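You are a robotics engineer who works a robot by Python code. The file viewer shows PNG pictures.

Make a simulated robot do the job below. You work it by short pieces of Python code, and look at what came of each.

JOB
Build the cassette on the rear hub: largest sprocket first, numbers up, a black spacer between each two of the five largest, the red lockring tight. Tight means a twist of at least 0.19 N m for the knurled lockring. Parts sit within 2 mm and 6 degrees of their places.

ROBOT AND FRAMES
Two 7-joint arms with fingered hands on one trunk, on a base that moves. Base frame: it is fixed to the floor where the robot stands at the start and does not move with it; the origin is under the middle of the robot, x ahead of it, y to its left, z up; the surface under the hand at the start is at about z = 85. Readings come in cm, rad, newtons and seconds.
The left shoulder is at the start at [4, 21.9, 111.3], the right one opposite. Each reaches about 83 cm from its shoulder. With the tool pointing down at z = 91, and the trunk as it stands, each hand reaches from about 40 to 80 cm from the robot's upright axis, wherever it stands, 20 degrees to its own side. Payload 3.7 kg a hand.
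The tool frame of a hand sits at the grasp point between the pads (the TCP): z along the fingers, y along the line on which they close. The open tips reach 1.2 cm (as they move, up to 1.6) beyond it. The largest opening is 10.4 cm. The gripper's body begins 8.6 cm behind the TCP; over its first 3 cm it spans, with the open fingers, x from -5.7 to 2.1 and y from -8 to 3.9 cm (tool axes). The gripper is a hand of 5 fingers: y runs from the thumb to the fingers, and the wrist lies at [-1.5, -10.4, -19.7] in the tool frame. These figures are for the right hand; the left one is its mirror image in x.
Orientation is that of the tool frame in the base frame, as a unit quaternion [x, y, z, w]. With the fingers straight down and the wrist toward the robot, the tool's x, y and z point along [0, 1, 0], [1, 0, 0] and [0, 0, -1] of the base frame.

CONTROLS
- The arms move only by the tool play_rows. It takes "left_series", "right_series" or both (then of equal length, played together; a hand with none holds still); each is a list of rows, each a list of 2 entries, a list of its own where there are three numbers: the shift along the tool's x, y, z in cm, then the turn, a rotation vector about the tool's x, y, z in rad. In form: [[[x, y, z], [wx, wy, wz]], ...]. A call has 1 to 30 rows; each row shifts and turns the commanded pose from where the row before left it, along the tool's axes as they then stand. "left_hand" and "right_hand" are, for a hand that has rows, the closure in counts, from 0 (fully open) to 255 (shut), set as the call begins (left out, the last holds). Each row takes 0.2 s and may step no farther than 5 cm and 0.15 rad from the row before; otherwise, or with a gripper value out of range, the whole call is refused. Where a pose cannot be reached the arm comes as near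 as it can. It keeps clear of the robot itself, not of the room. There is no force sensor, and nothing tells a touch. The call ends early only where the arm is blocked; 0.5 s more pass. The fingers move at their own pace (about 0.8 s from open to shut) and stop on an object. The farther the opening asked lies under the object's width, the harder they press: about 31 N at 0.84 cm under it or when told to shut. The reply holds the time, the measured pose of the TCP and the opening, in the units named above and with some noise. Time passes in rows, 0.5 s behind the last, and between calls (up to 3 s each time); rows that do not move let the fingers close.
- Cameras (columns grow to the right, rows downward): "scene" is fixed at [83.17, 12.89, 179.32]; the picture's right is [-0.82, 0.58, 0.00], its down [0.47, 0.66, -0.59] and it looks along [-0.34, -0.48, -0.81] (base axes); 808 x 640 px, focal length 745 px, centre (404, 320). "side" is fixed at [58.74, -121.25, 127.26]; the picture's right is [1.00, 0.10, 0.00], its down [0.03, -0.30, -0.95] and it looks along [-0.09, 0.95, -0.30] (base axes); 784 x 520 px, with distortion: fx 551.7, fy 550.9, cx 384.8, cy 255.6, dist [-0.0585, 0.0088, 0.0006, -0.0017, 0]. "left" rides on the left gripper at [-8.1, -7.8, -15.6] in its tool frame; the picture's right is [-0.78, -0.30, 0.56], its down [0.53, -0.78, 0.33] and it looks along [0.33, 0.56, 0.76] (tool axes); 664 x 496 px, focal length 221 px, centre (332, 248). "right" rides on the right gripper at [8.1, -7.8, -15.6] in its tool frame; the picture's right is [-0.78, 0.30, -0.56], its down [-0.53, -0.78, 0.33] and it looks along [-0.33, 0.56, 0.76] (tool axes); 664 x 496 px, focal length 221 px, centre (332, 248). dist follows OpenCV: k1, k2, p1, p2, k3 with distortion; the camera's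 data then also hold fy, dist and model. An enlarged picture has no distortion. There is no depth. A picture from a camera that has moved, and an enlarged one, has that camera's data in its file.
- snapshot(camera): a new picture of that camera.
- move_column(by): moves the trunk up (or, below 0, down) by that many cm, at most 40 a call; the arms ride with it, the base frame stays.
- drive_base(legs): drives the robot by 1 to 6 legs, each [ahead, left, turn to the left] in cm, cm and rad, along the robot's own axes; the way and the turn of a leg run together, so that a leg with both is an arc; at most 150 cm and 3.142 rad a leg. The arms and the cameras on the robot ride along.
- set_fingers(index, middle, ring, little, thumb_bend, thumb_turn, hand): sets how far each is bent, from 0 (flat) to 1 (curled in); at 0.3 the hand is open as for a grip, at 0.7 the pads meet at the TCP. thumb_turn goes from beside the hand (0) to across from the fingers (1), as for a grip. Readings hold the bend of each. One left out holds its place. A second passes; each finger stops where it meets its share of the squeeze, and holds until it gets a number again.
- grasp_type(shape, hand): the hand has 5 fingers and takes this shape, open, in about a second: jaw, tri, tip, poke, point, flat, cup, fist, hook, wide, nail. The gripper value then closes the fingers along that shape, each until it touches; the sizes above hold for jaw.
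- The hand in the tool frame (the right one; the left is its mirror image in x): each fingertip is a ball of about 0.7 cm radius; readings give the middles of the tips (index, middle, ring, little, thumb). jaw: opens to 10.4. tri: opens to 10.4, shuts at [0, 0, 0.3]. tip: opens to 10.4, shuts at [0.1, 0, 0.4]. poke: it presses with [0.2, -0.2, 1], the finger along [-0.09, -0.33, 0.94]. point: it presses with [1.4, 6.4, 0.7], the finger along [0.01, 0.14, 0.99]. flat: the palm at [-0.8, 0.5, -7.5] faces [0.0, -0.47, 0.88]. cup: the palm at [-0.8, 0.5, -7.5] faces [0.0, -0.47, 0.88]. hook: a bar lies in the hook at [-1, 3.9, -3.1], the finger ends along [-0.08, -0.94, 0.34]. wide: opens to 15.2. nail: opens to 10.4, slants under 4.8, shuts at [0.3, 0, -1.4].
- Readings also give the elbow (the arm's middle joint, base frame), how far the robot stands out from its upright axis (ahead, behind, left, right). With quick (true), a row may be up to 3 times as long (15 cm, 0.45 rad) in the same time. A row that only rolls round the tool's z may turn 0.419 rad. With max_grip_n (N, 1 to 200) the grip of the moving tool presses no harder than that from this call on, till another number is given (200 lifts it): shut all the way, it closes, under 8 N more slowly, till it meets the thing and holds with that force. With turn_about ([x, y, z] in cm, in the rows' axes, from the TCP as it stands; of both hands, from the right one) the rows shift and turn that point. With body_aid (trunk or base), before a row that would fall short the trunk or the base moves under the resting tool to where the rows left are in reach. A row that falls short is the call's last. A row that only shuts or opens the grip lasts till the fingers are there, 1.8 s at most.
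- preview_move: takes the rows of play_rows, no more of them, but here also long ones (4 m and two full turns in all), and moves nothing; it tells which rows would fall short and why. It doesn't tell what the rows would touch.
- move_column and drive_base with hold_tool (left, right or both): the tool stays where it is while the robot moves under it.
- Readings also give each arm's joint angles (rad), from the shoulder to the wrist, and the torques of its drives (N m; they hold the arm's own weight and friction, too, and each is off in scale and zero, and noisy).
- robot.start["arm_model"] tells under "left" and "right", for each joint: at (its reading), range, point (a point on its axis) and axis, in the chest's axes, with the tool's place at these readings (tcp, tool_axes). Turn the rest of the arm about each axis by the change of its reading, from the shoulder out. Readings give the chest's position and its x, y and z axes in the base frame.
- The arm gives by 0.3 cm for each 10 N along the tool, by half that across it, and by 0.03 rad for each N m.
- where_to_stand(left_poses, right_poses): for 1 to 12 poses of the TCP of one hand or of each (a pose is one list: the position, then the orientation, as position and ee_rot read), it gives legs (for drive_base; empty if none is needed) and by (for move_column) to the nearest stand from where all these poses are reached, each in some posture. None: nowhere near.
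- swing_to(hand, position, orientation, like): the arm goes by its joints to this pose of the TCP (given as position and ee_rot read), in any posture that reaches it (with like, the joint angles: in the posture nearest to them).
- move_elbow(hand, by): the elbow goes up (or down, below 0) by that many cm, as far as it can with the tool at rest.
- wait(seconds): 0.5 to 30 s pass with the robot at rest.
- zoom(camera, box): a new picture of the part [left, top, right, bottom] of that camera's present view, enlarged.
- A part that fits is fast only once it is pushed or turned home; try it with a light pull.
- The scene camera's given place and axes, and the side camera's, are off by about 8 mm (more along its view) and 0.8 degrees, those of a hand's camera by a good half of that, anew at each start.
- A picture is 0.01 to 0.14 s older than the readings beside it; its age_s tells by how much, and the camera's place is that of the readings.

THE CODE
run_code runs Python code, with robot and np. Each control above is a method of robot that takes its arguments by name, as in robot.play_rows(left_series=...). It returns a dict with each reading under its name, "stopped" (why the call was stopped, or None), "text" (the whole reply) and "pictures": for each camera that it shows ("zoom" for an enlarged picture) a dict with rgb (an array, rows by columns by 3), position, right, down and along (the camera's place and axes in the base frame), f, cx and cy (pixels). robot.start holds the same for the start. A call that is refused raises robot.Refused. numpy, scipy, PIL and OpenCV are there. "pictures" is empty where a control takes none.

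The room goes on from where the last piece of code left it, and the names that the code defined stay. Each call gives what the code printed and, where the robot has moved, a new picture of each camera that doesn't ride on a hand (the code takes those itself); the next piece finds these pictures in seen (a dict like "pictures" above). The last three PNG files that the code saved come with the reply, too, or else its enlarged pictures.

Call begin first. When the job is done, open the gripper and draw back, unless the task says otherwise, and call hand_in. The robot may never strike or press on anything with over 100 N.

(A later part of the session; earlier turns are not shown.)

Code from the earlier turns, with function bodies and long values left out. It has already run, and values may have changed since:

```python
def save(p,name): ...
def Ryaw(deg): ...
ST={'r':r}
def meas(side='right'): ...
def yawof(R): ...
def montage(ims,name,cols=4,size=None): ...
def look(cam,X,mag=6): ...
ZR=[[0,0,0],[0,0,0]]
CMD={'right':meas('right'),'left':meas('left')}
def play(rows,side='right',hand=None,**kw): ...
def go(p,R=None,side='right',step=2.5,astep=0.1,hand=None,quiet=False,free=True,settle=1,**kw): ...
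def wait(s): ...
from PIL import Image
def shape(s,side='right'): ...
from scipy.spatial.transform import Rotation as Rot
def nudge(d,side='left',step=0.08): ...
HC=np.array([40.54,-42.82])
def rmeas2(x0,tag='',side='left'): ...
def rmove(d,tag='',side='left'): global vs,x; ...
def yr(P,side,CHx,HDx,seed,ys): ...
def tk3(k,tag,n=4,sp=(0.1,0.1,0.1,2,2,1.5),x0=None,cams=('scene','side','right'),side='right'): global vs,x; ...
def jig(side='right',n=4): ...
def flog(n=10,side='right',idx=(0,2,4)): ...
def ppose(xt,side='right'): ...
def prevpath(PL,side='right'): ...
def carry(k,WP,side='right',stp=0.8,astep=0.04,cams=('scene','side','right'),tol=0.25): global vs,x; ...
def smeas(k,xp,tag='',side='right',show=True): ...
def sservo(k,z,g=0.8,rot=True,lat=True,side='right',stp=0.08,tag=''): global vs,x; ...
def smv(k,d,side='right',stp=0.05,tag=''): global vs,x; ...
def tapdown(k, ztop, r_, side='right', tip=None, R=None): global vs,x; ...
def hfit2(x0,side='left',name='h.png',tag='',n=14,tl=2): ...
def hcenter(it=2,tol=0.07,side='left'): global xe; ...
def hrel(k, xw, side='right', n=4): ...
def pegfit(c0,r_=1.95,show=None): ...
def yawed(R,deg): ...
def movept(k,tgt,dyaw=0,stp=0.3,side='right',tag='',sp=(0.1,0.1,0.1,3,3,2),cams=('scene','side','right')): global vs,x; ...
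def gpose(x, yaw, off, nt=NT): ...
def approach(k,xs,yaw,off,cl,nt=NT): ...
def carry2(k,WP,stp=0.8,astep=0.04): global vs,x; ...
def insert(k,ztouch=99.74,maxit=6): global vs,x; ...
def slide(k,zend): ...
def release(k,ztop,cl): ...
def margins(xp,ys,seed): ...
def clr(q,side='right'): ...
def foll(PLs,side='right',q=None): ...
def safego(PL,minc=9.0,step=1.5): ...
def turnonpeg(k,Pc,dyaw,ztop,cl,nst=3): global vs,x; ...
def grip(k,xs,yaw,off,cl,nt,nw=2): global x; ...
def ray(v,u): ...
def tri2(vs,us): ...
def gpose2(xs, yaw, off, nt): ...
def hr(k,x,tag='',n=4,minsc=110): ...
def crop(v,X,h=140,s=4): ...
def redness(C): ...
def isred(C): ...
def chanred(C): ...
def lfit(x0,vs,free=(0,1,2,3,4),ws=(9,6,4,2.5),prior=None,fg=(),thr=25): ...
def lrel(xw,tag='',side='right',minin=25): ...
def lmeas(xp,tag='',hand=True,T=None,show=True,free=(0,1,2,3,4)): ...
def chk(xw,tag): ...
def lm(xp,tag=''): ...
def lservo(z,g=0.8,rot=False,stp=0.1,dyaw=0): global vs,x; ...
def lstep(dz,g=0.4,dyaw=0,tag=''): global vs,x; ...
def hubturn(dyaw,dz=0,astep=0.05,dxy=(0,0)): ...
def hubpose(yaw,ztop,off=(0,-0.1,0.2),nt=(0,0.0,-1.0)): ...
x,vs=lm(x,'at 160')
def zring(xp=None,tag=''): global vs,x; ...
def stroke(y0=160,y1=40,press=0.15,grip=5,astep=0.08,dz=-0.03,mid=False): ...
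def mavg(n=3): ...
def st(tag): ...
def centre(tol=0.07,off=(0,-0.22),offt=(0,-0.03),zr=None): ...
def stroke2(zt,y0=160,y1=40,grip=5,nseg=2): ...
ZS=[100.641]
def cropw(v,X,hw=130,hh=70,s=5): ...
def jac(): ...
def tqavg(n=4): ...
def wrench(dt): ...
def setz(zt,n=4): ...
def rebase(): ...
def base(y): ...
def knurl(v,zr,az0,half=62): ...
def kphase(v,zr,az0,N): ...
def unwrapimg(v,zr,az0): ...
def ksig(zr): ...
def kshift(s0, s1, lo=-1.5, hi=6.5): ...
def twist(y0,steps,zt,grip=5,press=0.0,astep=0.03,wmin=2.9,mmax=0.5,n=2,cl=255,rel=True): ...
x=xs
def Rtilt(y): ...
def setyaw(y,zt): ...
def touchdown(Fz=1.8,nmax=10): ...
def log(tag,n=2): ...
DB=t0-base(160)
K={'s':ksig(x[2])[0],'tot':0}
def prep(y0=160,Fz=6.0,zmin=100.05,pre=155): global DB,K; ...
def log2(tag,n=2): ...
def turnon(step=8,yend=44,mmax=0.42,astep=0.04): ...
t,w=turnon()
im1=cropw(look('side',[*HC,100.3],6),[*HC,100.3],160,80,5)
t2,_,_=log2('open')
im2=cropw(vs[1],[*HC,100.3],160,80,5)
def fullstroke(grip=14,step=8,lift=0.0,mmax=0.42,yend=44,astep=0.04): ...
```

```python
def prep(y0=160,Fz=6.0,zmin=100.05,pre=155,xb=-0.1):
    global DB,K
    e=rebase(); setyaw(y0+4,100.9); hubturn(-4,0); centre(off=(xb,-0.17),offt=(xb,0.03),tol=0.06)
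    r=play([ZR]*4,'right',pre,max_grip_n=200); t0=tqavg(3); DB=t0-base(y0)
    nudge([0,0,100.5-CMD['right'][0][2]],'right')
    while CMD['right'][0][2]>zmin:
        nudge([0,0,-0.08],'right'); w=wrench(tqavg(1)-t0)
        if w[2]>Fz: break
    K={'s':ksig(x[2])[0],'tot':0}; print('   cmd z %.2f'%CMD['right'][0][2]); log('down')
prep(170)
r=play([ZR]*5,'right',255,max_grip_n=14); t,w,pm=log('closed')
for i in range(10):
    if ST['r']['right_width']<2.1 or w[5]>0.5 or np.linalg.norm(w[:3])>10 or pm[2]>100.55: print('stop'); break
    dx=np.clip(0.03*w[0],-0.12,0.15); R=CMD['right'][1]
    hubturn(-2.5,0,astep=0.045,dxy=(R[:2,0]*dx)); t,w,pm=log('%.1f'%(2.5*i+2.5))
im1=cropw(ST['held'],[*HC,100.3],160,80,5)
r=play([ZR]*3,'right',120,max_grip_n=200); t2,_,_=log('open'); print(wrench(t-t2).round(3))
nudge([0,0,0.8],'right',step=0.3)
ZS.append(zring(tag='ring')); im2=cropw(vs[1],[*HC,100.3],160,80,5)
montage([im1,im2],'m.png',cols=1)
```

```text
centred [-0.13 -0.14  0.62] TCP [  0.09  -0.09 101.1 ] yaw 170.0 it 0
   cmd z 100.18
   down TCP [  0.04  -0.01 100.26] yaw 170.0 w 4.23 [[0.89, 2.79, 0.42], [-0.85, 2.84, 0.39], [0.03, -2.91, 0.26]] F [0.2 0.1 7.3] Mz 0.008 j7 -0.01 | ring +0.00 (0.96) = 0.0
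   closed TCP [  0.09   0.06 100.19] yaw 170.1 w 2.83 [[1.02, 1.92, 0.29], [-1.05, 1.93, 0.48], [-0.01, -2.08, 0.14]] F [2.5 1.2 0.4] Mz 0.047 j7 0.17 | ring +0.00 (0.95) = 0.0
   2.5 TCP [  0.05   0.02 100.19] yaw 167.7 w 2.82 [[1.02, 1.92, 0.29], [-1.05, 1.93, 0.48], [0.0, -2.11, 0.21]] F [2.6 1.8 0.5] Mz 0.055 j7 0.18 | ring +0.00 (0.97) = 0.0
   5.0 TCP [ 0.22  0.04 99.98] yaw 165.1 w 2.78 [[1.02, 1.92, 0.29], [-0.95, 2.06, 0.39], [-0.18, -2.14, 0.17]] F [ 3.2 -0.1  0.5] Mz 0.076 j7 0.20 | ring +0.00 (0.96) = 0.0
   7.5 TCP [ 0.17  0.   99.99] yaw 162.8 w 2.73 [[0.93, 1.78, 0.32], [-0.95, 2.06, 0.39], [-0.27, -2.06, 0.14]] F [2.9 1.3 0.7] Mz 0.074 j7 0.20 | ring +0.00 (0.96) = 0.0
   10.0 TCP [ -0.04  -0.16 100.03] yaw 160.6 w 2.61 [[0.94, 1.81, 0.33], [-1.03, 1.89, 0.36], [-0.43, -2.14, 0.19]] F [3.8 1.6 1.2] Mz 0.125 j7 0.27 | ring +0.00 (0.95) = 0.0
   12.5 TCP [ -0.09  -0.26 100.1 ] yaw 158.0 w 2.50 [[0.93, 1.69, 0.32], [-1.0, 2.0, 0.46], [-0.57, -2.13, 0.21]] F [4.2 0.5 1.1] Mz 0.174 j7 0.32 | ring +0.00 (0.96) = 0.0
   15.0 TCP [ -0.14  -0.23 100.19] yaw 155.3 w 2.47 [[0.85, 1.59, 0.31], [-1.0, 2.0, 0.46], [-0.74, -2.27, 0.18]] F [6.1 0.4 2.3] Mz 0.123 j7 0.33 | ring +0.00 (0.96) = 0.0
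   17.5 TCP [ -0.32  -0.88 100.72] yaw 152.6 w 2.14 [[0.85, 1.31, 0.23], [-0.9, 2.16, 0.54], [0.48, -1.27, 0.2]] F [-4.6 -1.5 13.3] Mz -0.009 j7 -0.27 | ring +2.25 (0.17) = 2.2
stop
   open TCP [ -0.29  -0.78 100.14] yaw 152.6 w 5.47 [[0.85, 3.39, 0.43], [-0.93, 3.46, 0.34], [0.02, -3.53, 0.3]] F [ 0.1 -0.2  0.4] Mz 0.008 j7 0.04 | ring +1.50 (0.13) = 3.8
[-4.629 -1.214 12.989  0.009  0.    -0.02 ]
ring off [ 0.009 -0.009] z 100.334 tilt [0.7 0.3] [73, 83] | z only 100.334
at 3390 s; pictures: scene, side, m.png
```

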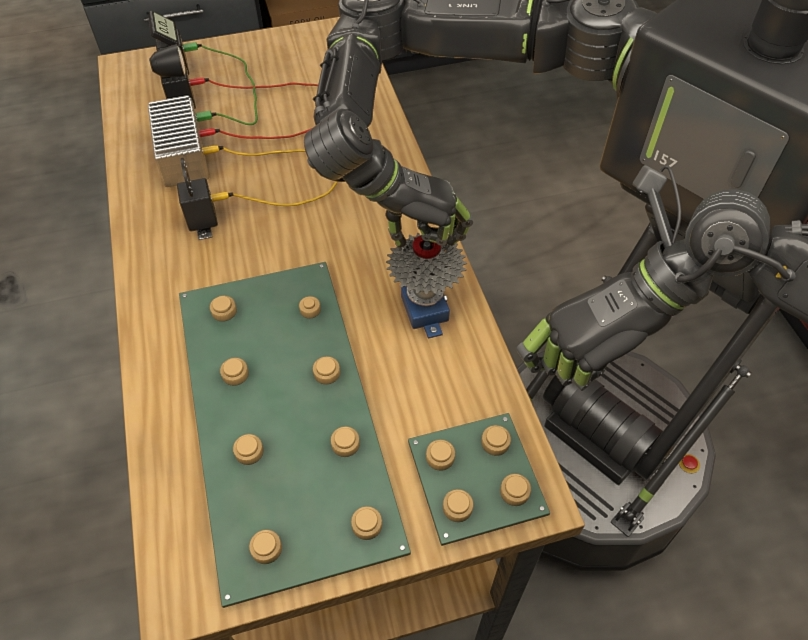

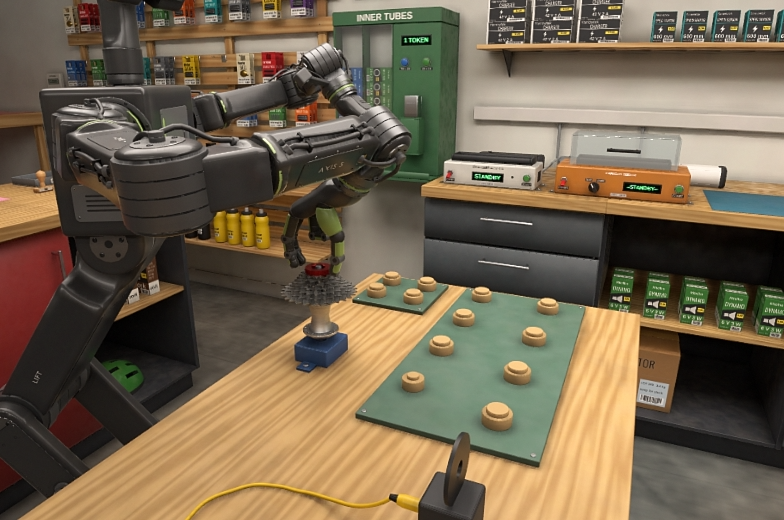

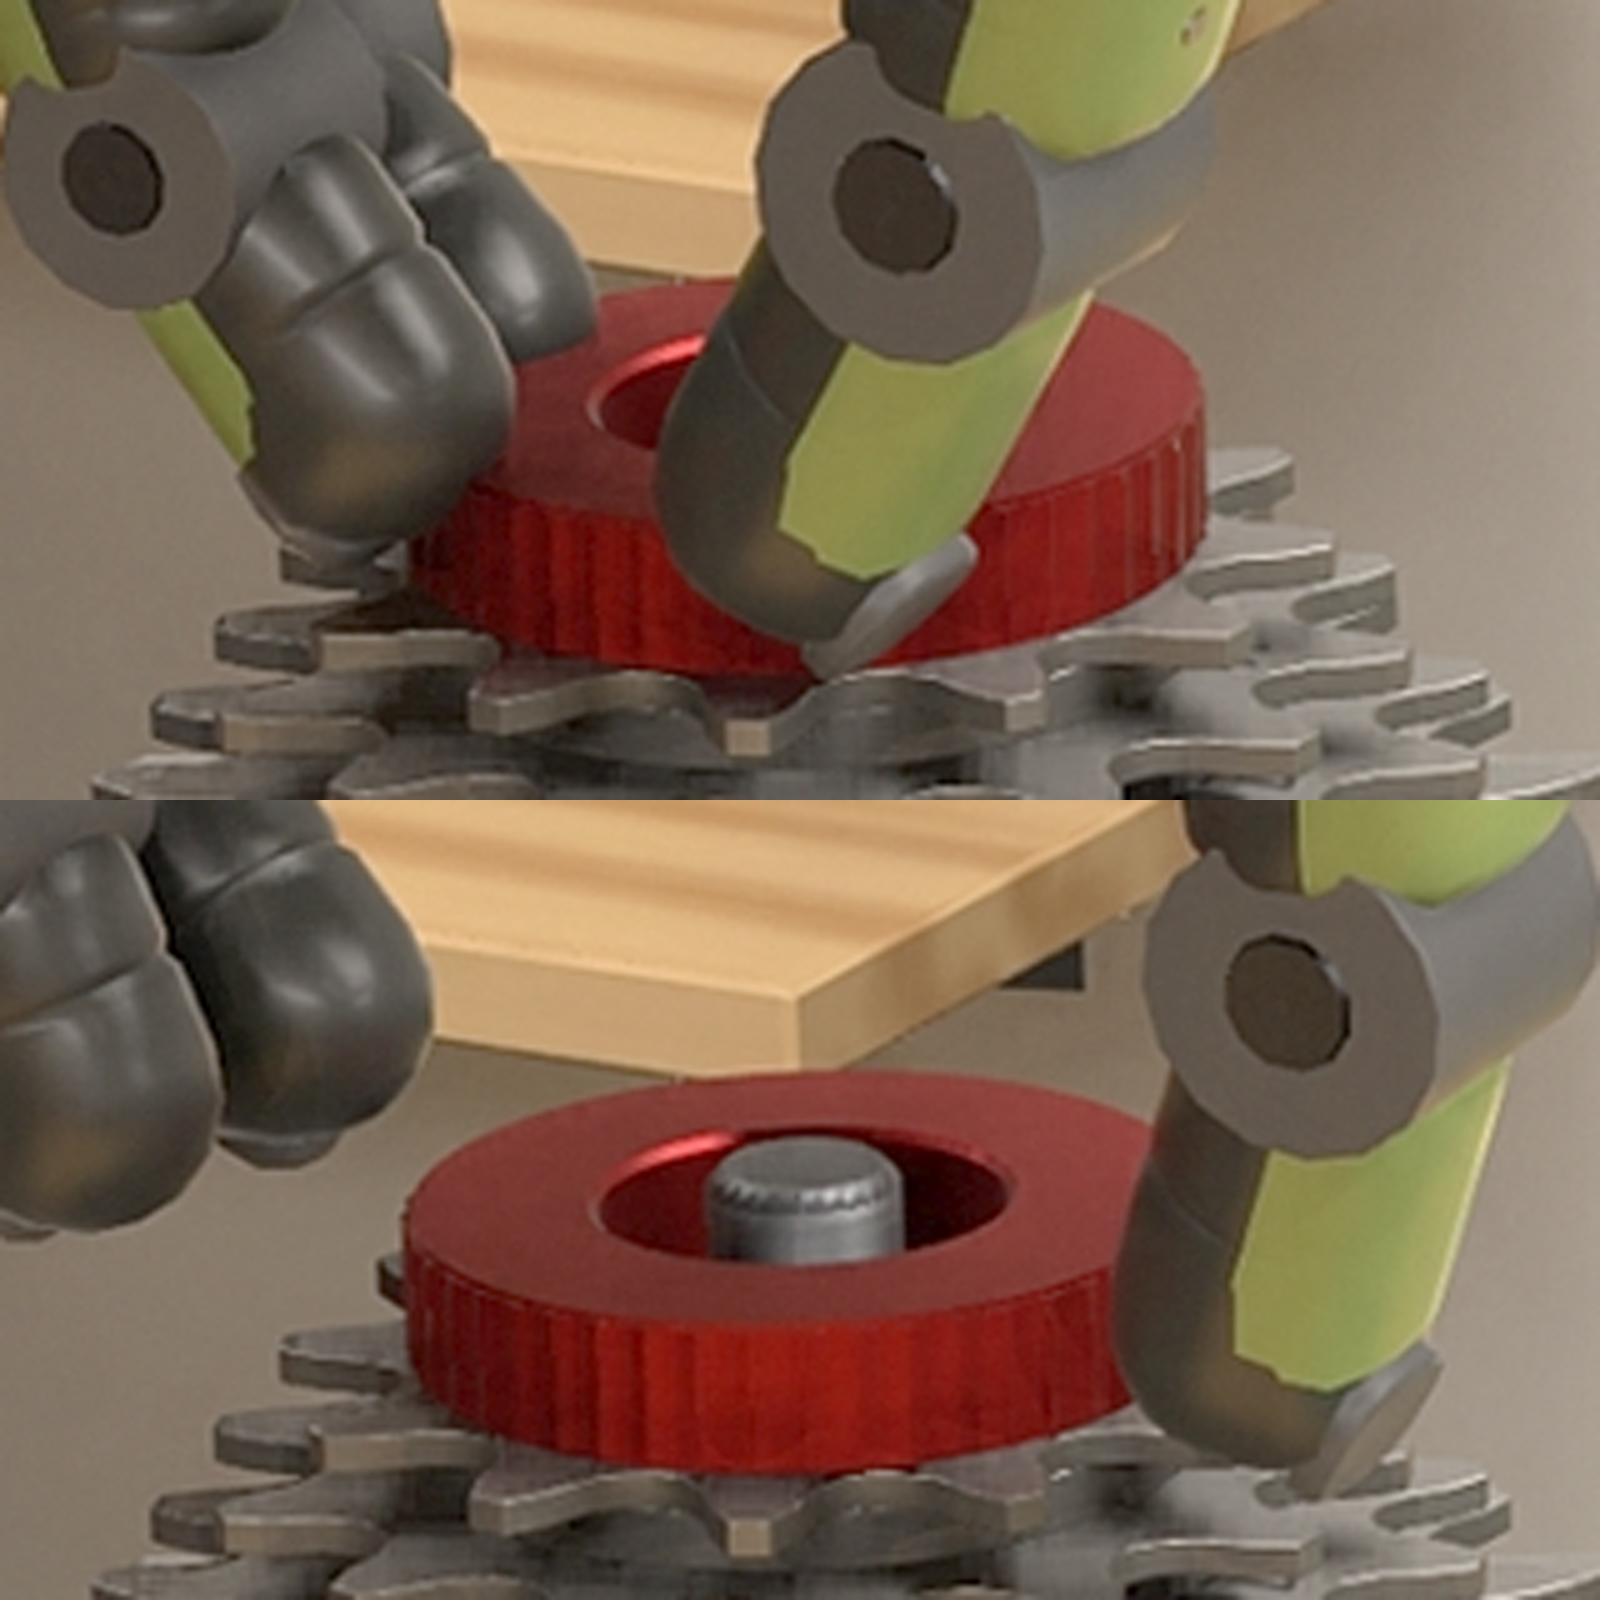

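```python
def toppress(y0=165,cl=205,F=22,yb=-0.08):
    global DB,K
    e=rebase(); p,R=CMD['right']
    if p[2]<101.0: nudge([0,0,101.0-p[2]],'right',step=0.3)
    play([ZR]*2,'right',120,max_grip_n=200)
    if np.linalg.norm(p[:2]-HC)>0.4: go(np.r_[HC+[0.08,0.1],CMD['right'][0][2]],step=0.2,quiet=True,free=False)
    setyaw(y0+4,101.7); hubturn(-4,0); centre(off=(0,yb-0.2),offt=(0,yb),tol=0.06)
    r=play([ZR]*4,'right',cl,max_grip_n=200); t0=tqavg(3); DB=t0-base(y0)
    K={'s':ksig(x[2])[0],'tot':0}; log('above')
    while CMD['right'][0][2]>99.6:
        nudge([0,0,-0.2],'right',step=0.1); t,w,pm=log('z %.2f'%CMD['right'][0][2],n=1)
        if w[2]>F or np.linalg.norm(w[:2])>8: break
toppress()
Image.fromarray(cropw(ST['held'],[*HC,100.3],160,80,5)).save('m.png')
```

```text
centred [-0.01 -0.34  1.27] TCP [ -0.07   0.15 101.7 ] yaw 164.9 it 1
   above TCP [ -0.07   0.15 101.7 ] yaw 164.9 w 2.01 [[0.76, 1.8, 0.37], [-0.88, 1.77, 0.43], [-0.05, -1.8, 0.32]] F [0.  0.1 0.2] Mz 0.009 j7 0.05 | ring +0.00 (0.98) = 0.0
   z 101.50 TCP [ -0.09   0.14 101.57] yaw 164.9 w 2.01 [[0.76, 1.8, 0.37], [-0.88, 1.77, 0.43], [-0.05, -1.8, 0.32]] F [ 0.1 -0.3 -0. ] Mz -0.002 j7 0.04 | ring +0.00 (0.96) = 0.0
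   z 101.30 TCP [  0.02   0.1  101.38] yaw 164.9 w 2.01 [[0.76, 1.8, 0.37], [-0.88, 1.77, 0.43], [-0.05, -1.8, 0.32]] F [ 0.1 -0.  -0.2] Mz 0.004 j7 0.05 | ring +0.00 (0.97) = 0.0
   z 101.10 TCP [  0.     0.2  101.39] yaw 165.0 w 1.91 [[0.76, 1.8, 0.37], [-0.88, 1.77, 0.43], [0.07, -1.71, 0.23]] F [-0.4  0.6  4.8] Mz 0.022 j7 0.01 | ring +0.00 (0.96) = 0.0
   z 100.90 TCP [  0.     0.21 101.38] yaw 164.9 w 2.00 [[0.79, 1.8, 0.4], [-0.91, 1.73, 0.41], [0.07, -1.71, 0.23]] F [0.9 0.8 8.9] Mz 0.012 j7 0.01 | ring +0.00 (0.96) = 0.0
   z 100.70 TCP [  0.01   0.21 101.39] yaw 165.0 w 1.84 [[0.8, 1.7, 0.47], [-0.91, 1.73, 0.41], [0.07, -1.71, 0.23]] F [-1.8  0.6 13.2] Mz 0.050 j7 -0.09 | ring +0.00 (0.97) = 0.0
   z 100.50 TCP [ -0.04   0.19 101.36] yaw 165.0 w 2.17 [[0.94, 1.78, 0.41], [-0.91, 1.65, 0.3], [0.07, -1.71, 0.23]] F [-1.7  1.4 17. ] Mz 0.111 j7 -0.06 | ring +0.00 (0.96) = 0.0
   z 100.30 TCP [  0.13   0.13 101.23] yaw 164.9 w 2.21 [[0.83, 1.87, 0.45], [-1.01, 1.32, 0.25], [-0.03, -1.83, 0.19]] F [-2.2  3.3 20.5] Mz -0.025 j7 -0.20 | ring +0.50 (0.95) = 0.5
   z 100.10 TCP [  0.17   0.21 101.27] yaw 164.9 w 2.14 [[0.72, 1.86, 0.39], [-0.91, 1.43, 0.17], [-0.02, -1.72, 0.3]] F [-1.7  3.2 23.7] Mz 0.013 j7 -0.18 | ring +0.00 (0.97) = 0.5
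at 3419 s; pictures: scene, side, m.png
```

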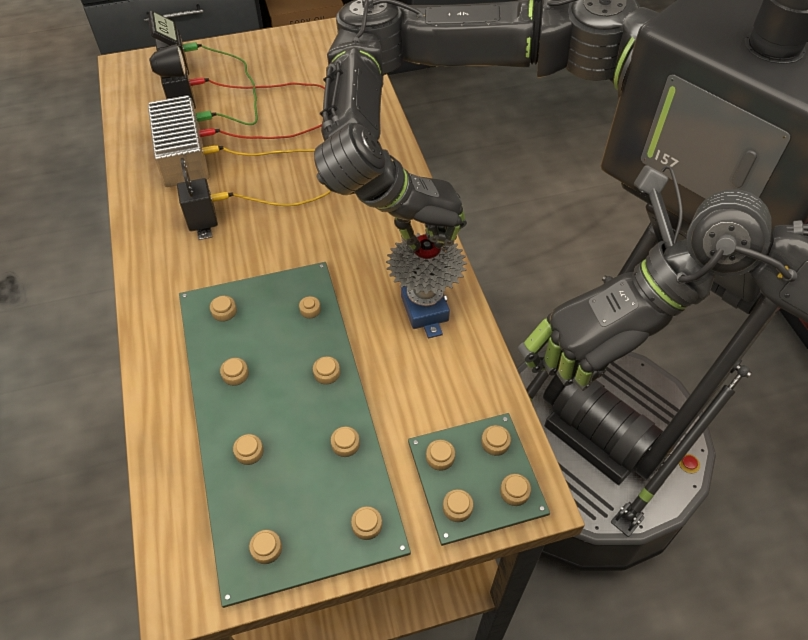

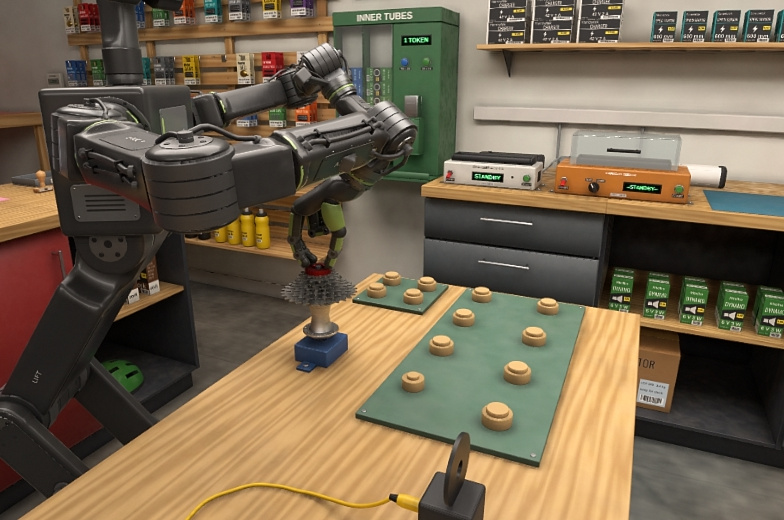

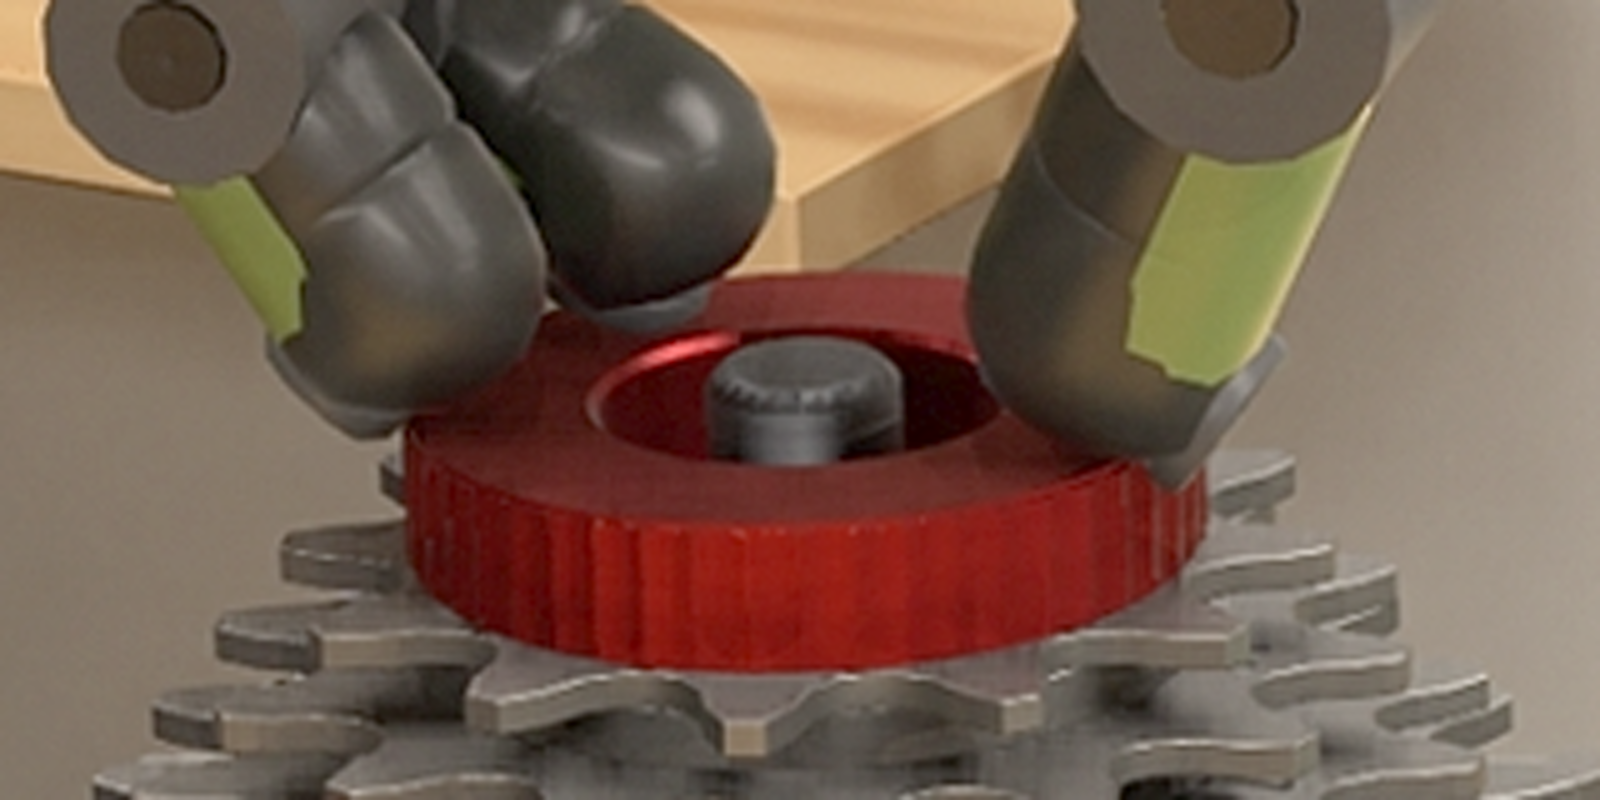

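```python
def quickturn(dyaw,astep=0.15,dz=0,dxy=(0,0),**kw):
    p,R=CMD['right']; n=max(1,int(np.ceil(abs(np.radians(dyaw))/astep))); rows=[]; H=np.r_[HC,0]; pp,Rp=p,R
    for i in range(1,n+1):
        Q=Rot.from_euler('z',dyaw*i/n,degrees=True).as_matrix(); p1=H+Q@(p-H)+np.r_[dxy,dz]*i/n; R1=Q@R
        rows.append([list(Rp.T@(p1-pp)),list(Rot.from_matrix(Rp.T@R1).as_rotvec())]); pp,Rp=p1,R1
    return play(rows,'right',**kw)
def now(tag):
    r=ST['r']; t=np.array(r['right_joint torques']); w=wrench(t-base(yawof(CMD['right'][1]))-DB); pm,Rm=meas('right')
    print('  ',tag,'t %.1f'%r['clock'],'TCP',np.round(pm-np.r_[HC,0],2),'yaw %.1f'%yawof(Rm),np.array(r['right_fingertips'])[[0,1,4]].tolist(),'F',w[:3].round(1),'Mz %.3f'%w[5],'j7 %.2f'%t[6]); return t,w,pm
now('before')
quickturn(-12,0.11); now('at once')
for i in range(4): ST['r']=robot.wait(seconds=0.5); now('later')
t,w,pm=log('settled')
Image.fromarray(cropw(ST['held'],[*HC,100.3],160,80,5)).save('m.png')
```

```text
before t 3419.0 TCP [  0.17   0.21 101.27] yaw 164.9 [[0.72, 1.86, 0.39], [-0.91, 1.43, 0.17], [-0.02, -1.72, 0.3]] F [-1.7  3.2 23.7] Mz 0.013 j7 -0.18
   at once t 3419.9 TCP [  0.06   0.07 101.24] yaw 153.4 [[0.85, 1.73, 0.39], [-0.91, 1.43, 0.17], [-0.16, -1.92, 0.29]] F [-4.   2.7 23.8] Mz 0.074 j7 -0.22
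   later t 3420.4 TCP [  0.08   0.08 101.21] yaw 153.4 [[0.91, 1.71, 0.3], [-0.84, 1.41, 0.19], [-0.27, -1.88, 0.2]] F [-3.4  3.4 23. ] Mz 0.143 j7 -0.13
   later t 3420.9 TCP [ -0.06   0.08 101.1 ] yaw 153.3 [[0.88, 1.81, 0.26], [-0.84, 1.36, 0.19], [-0.23, -1.78, 0.22]] F [-2.9  4.7 22.9] Mz 0.086 j7 -0.14
   later t 3421.4 TCP [ -0.03   0.06 101.1 ] yaw 153.1 [[0.88, 1.81, 0.26], [-0.78, 1.27, 0.18], [-0.23, -1.78, 0.22]] F [-2.9  4.2 24.1] Mz 0.055 j7 -0.18
   later t 3421.9 TCP [ -0.01   0.07 101.1 ] yaw 152.9 [[0.88, 1.81, 0.26], [-0.98, 1.19, 0.2], [-0.23, -1.78, 0.22]] F [-2.8  4.9 24.5] Mz 0.058 j7 -0.17
   settled TCP [ -0.07   0.07 101.13] yaw 152.9 w 2.07 [[0.91, 1.75, 0.37], [-0.86, 1.35, 0.19], [-0.24, -1.79, 0.39]] F [-3.1  3.3 24.4] Mz 0.032 j7 -0.22 | ring -2.25 (0.85) = -1.8
at 3423 s; pictures: scene, side, m.png
```

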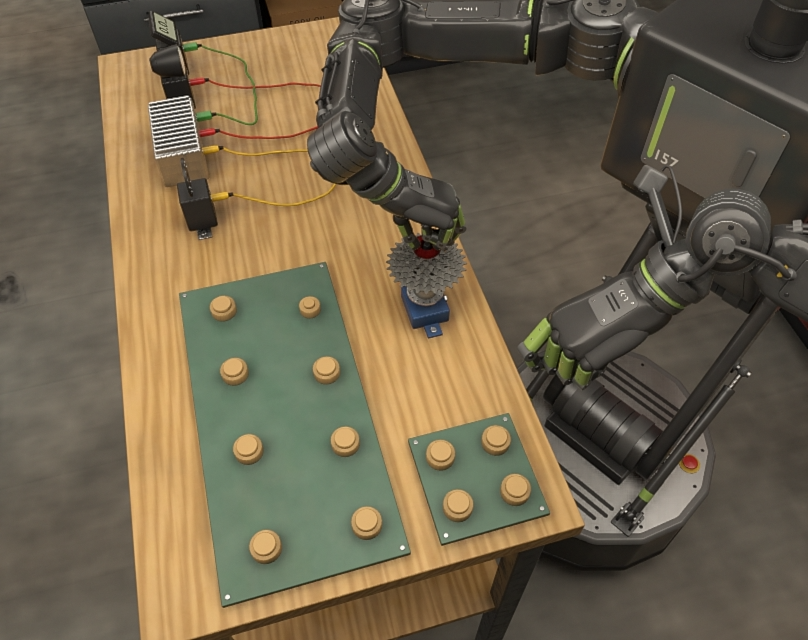

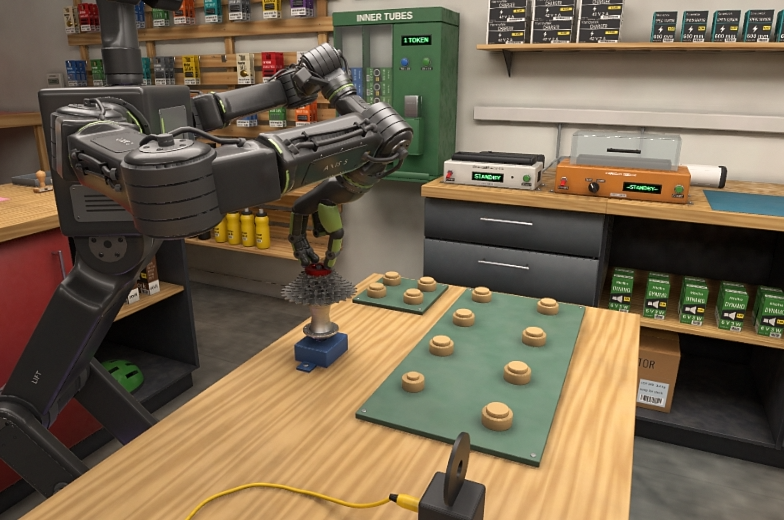

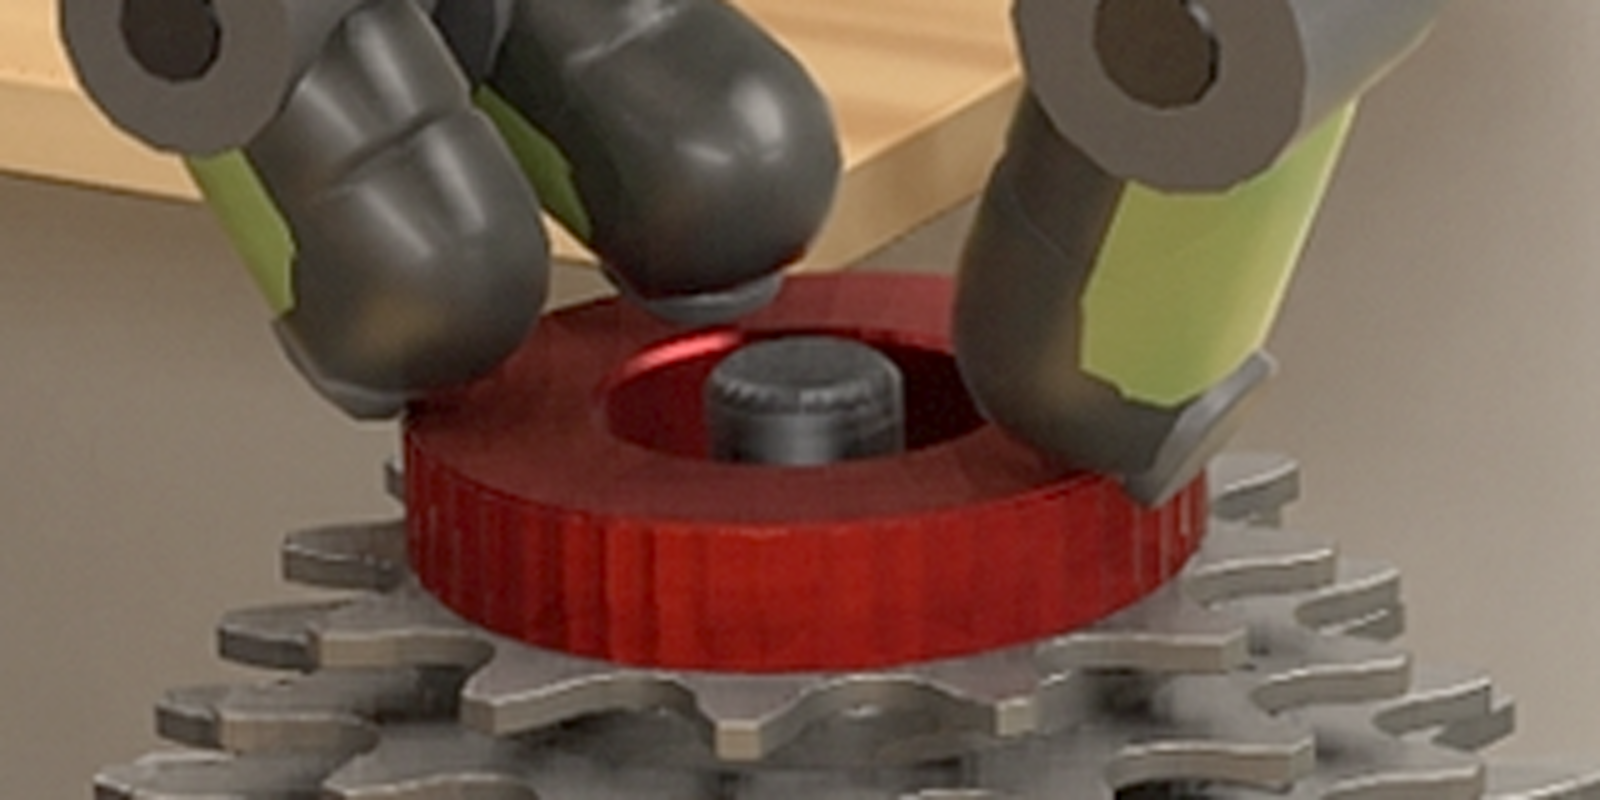

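```python
nudge([0,0,3.6],'right',step=0.4); print(rebase())
ZS.append(zring(tag='ring'))
shape('nail'); go(np.r_[HC+[0.05,0.1],101.2],Ryaw(172),step=0.4,quiet=True,free=False) if False else None
ims=[]
hubturn(175-yawof(CMD['right'][1]),0,astep=0.1); go(CMD['right'][0],Ryaw(175),step=0.1,quiet=True,free=False)
for cl in (135,160,185):
    r=play([ZR]*5,'right',cl,max_grip_n=200); wait(0.5); r=ST['r']; print(cl,r['right_width'],np.array(r['right_fingertips'])[[0,4]].tolist(),r['right_bend'],meas('right')[0])
    ims.append(cropw(look('side',[*HC,103.5],6),[*HC,104.0],170,90,4))
montage(ims,'m.png',cols=1)
```

```text
[0.131 0.234 0.06 ]
ring off [ 0.01  -0.004] z 100.333 tilt [0.6 0.1] [110, 108] | z only 100.339
135 4.93 [[0.14, 3.22, -1.25], [0.0, -3.21, -1.35]] [0.59, 0.93, 0.95, 0.96, 0.38, 1.0] [ 40.47 -42.58 103.76]
160 3.98 [[0.14, 2.67, -1.43], [0.23, -2.75, -1.48]] [0.65, 0.93, 0.95, 0.96, 0.44, 1.0] [ 40.47 -42.58 103.76]
185 2.83 [[0.2, 2.06, -1.36], [0.2, -2.21, -1.5]] [0.71, 0.93, 0.95, 0.96, 0.5, 1.0] [ 40.47 -42.58 103.76]
at 3437 s; pictures: scene, side
```

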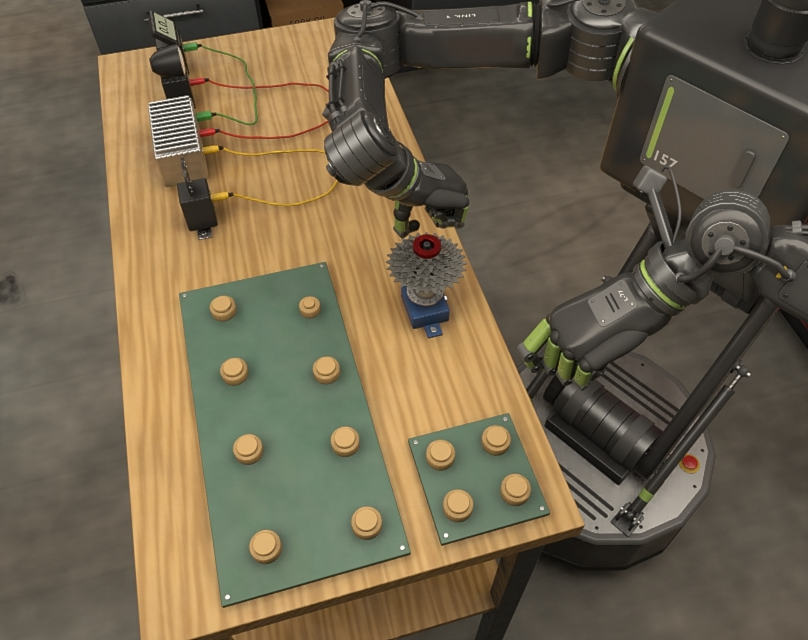

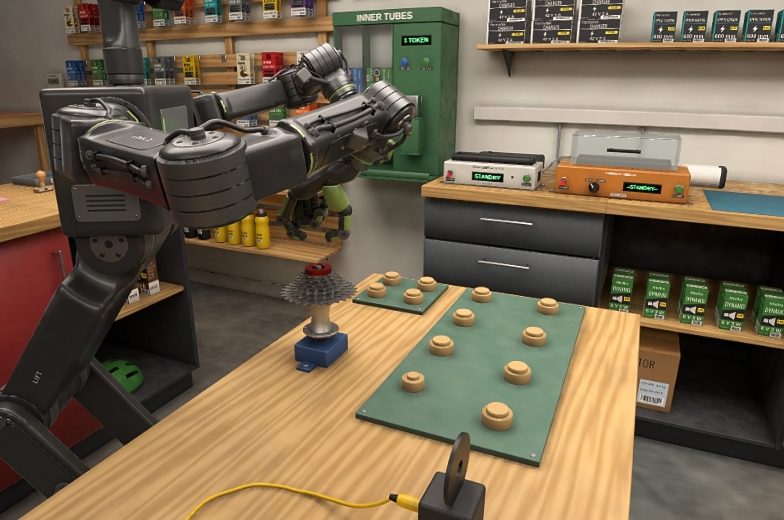

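```python
v=look('side',[*HC,103.5],6); print([i.shape for i in ims])
im=cropw(v,[*HC,104.6],170,90,4)
Image.fromarray(np.vstack([ims[1],im])).save('m.png')
```

```text
[(720, 1360, 3), (720, 1360, 3), (720, 1360, 3)]
at 3437 s; pictures: m.png
```

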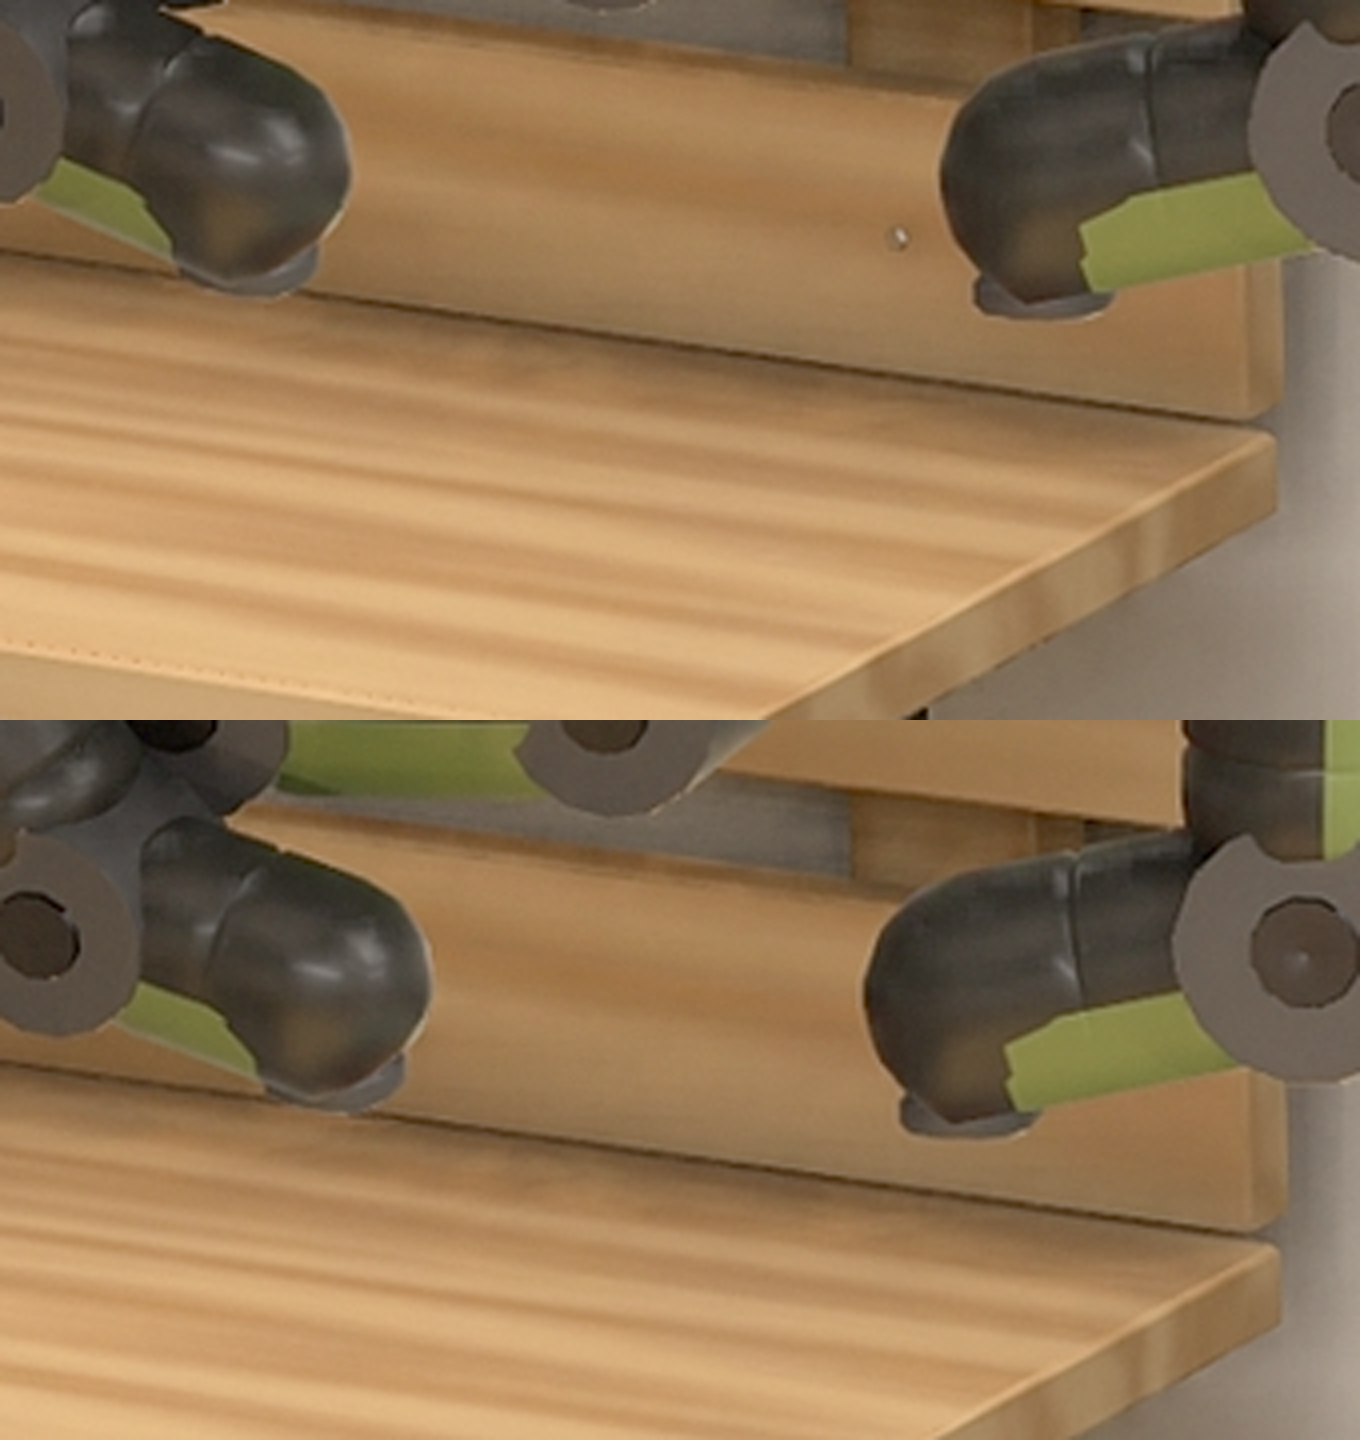

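```python
def Rtilt(y): return Ryaw(y)
def nprep(y0=165,xb=0.18,clear=0.15,zt=None):
    global DB,K
    e=rebase(); p,R=CMD['right']
    play([ZR]*3,'right',135,max_grip_n=200)
    if p[2]<100.6: nudge([0,0,100.8-p[2]],'right',step=0.4)
    if np.linalg.norm(p[:2]-HC)>0.45: go(np.r_[HC+[0.08,0.15],CMD['right'][0][2]],step=0.2,quiet=True,free=False)
    setyaw(y0+4,100.6); hubturn(-4,0); centre(off=(xb,-0.25),offt=(xb,-0.05),tol=0.06)
    r=play([ZR]*4,'right',148,max_grip_n=200); nudge([0,0,99.5-CMD['right'][0][2]],'right',step=0.2)
    t0=tqavg(3); DB=t0-base(y0)
    K={'s':ksig(x[2])[0],'tot':0}
    while CMD['right'][0][2]>98.4:
        nudge([0,0,-0.08],'right'); w=wrench(tqavg(1)-t0); print('      cmd z %.2f'%CMD['right'][0][2],w[:3].round(1))
        if w[2]>1.5 or np.linalg.norm(w[:2])>4: break
    nudge([0,0,w[2]*0.045+clear],'right'); log('ready')
def log(tag,n=2):
    t=tqavg(n); r=ST['r']; w=wrench(t-base(yawof(CMD['right'][1]))-DB); pm,Rm=meas('right'); s,v=ksig(x[2]); d,cc=kshift(K['s'],s,-1.5,6.25); K['s']=s; K['tot']+=d; ST['held']=v
    idx=[0,4] if r['right_shape'] in('tip','nail') else [0,1,4]
    print('  ',tag,'TCP',np.round(pm-np.r_[HC,0],2),'yaw %.1f'%yawof(Rm),'w %.2f'%r['right_width'],np.array(r['right_fingertips'])[idx].tolist(),'F',w[:3].round(1),'Mz %.3f'%w[5],'j7 %.2f'%t[6],'| ring %+.2f (%.2f) = %.1f'%(d,cc,K['tot'])); return t,w,pm
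nprep()
im=cropw(ST['held'],[*HC,100.4],160,80,5); vh=look('right',[*HC,100.3],2.8)
Image.fromarray(im).save('m.png'); save(vh,'m2.png')
```

```text
centred [ 0.21 -0.27  0.35] TCP [  0.     0.39 100.57] yaw 165.0 it 2
      cmd z 99.42 [0.1 0.1 0.4]
      cmd z 99.34 [-0.1  0.   0.7]
      cmd z 99.26 [-0.1 -0.1  0.2]
      cmd z 99.18 [0.1 0.2 0.2]
      cmd z 99.10 [-0.1 -0.1  0.1]
      cmd z 99.02 [-0.   0.2  0.3]
      cmd z 98.94 [-0.1  0.2  0.1]
      cmd z 98.86 [ 0.  -0.2  0.2]
      cmd z 98.78 [0.2 0.4 0.4]
      cmd z 98.70 [0.1 0.4 1.1]
      cmd z 98.62 [0.1 1.  3.5]
   ready TCP [-0.02  0.34 98.89] yaw 165.0 w 4.37 [[0.04, 2.91, -1.48], [0.1, -2.93, -1.54]] F [-0.1  0.2  0.3] Mz -0.009 j7 0.02 | ring +0.00 (0.94) = 0.0
at 3466 s; pictures: scene, side, m.png, m2.png
```

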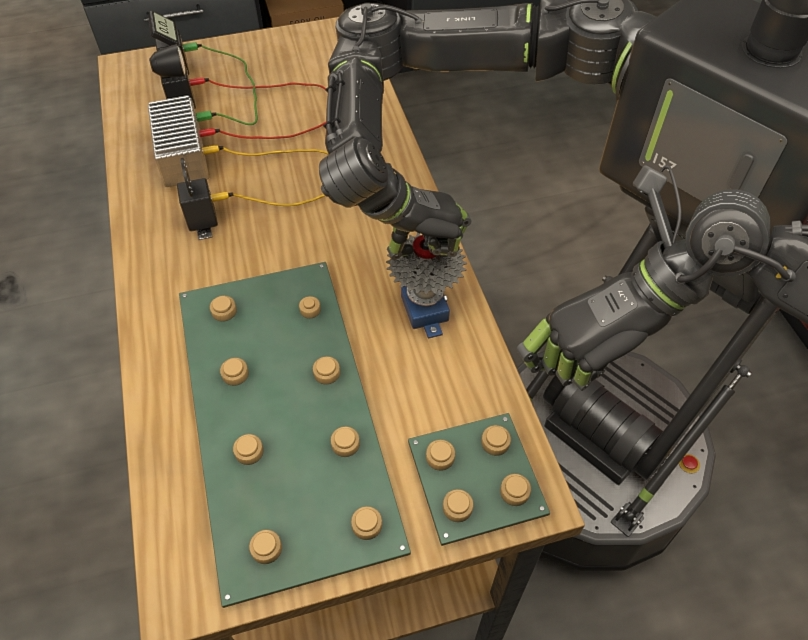

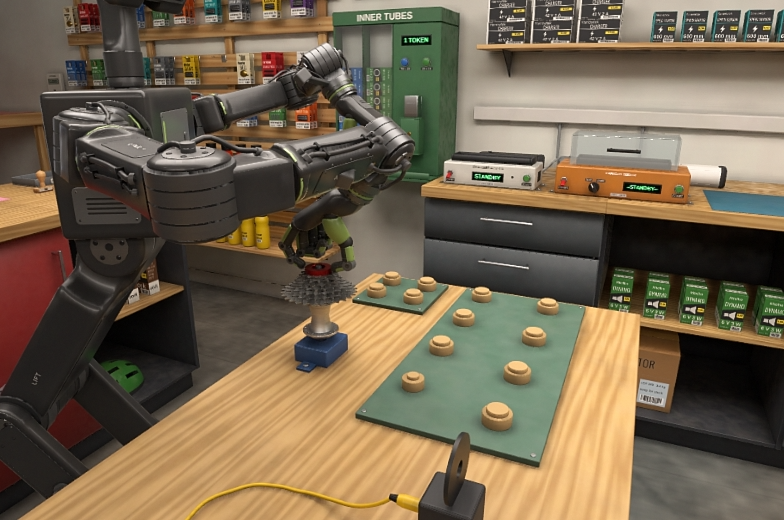

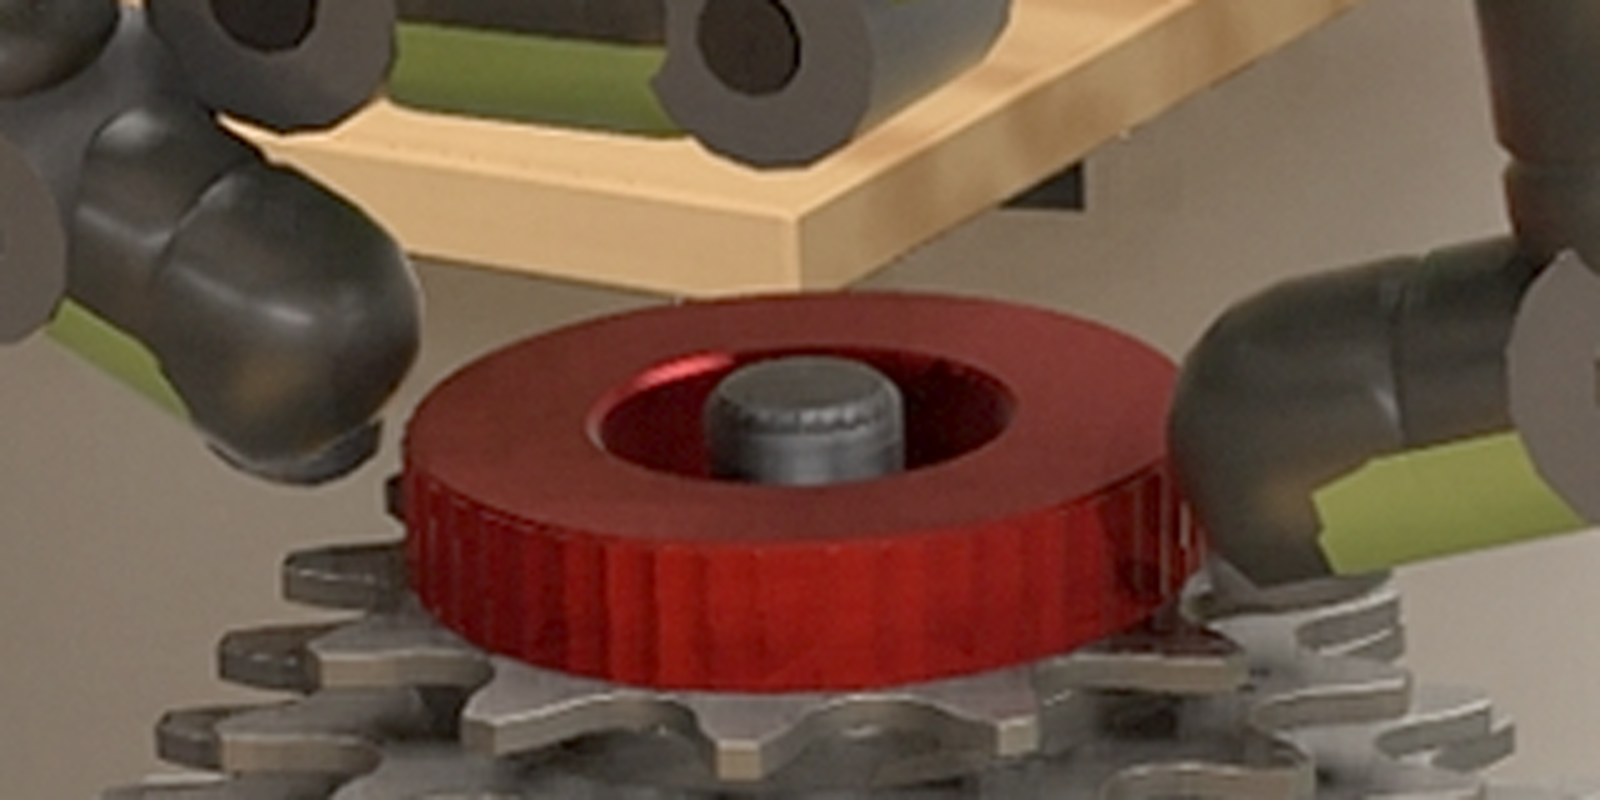

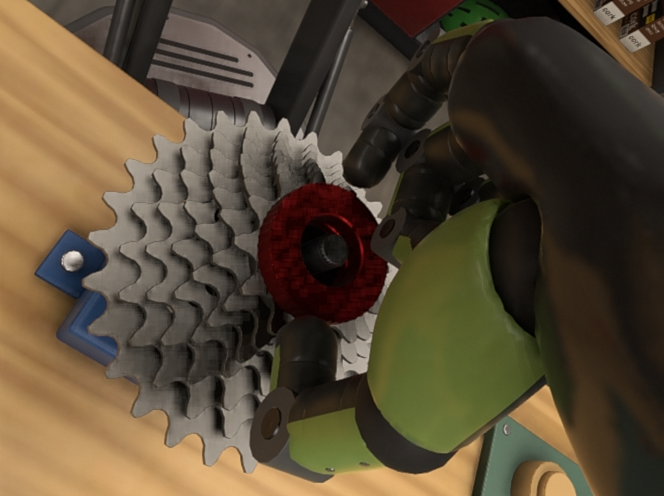

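```python
R=CMD['right'][1]; nudge(R@np.array([0.08,0,0.04]),'right'); p,R=CMD['right']; CMD['right']=(np.r_[HC-(R@np.array([0.1,-0.03,0]))[:2],p[2]],R)
r=play([ZR]*5,'right',255,max_grip_n=15); log('closed'); im1=cropw(ST['held'],[*HC,100.4],160,80,5)
wait(2); log('later'); im2=cropw(ST['held'],[*HC,100.4],160,80,5)
Image.fromarray(np.vstack([im1,im2])).save('m.png')
```

```text
closed TCP [ 0.04  0.32 98.91] yaw 165.2 w 3.37 [[0.21, 2.35, -1.38], [0.04, -2.63, -1.53]] F [1.1 1.1 2. ] Mz -0.004 j7 0.06 | ring +0.00 (0.94) = 0.0
   later TCP [ 0.04  0.32 98.91] yaw 165.2 w 3.37 [[0.21, 2.35, -1.38], [0.04, -2.63, -1.53]] F [1.2 1.4 2.6] Mz 0.030 j7 0.09 | ring +0.00 (0.97) = 0.0
at 3473 s; pictures: scene, side, m.png
```

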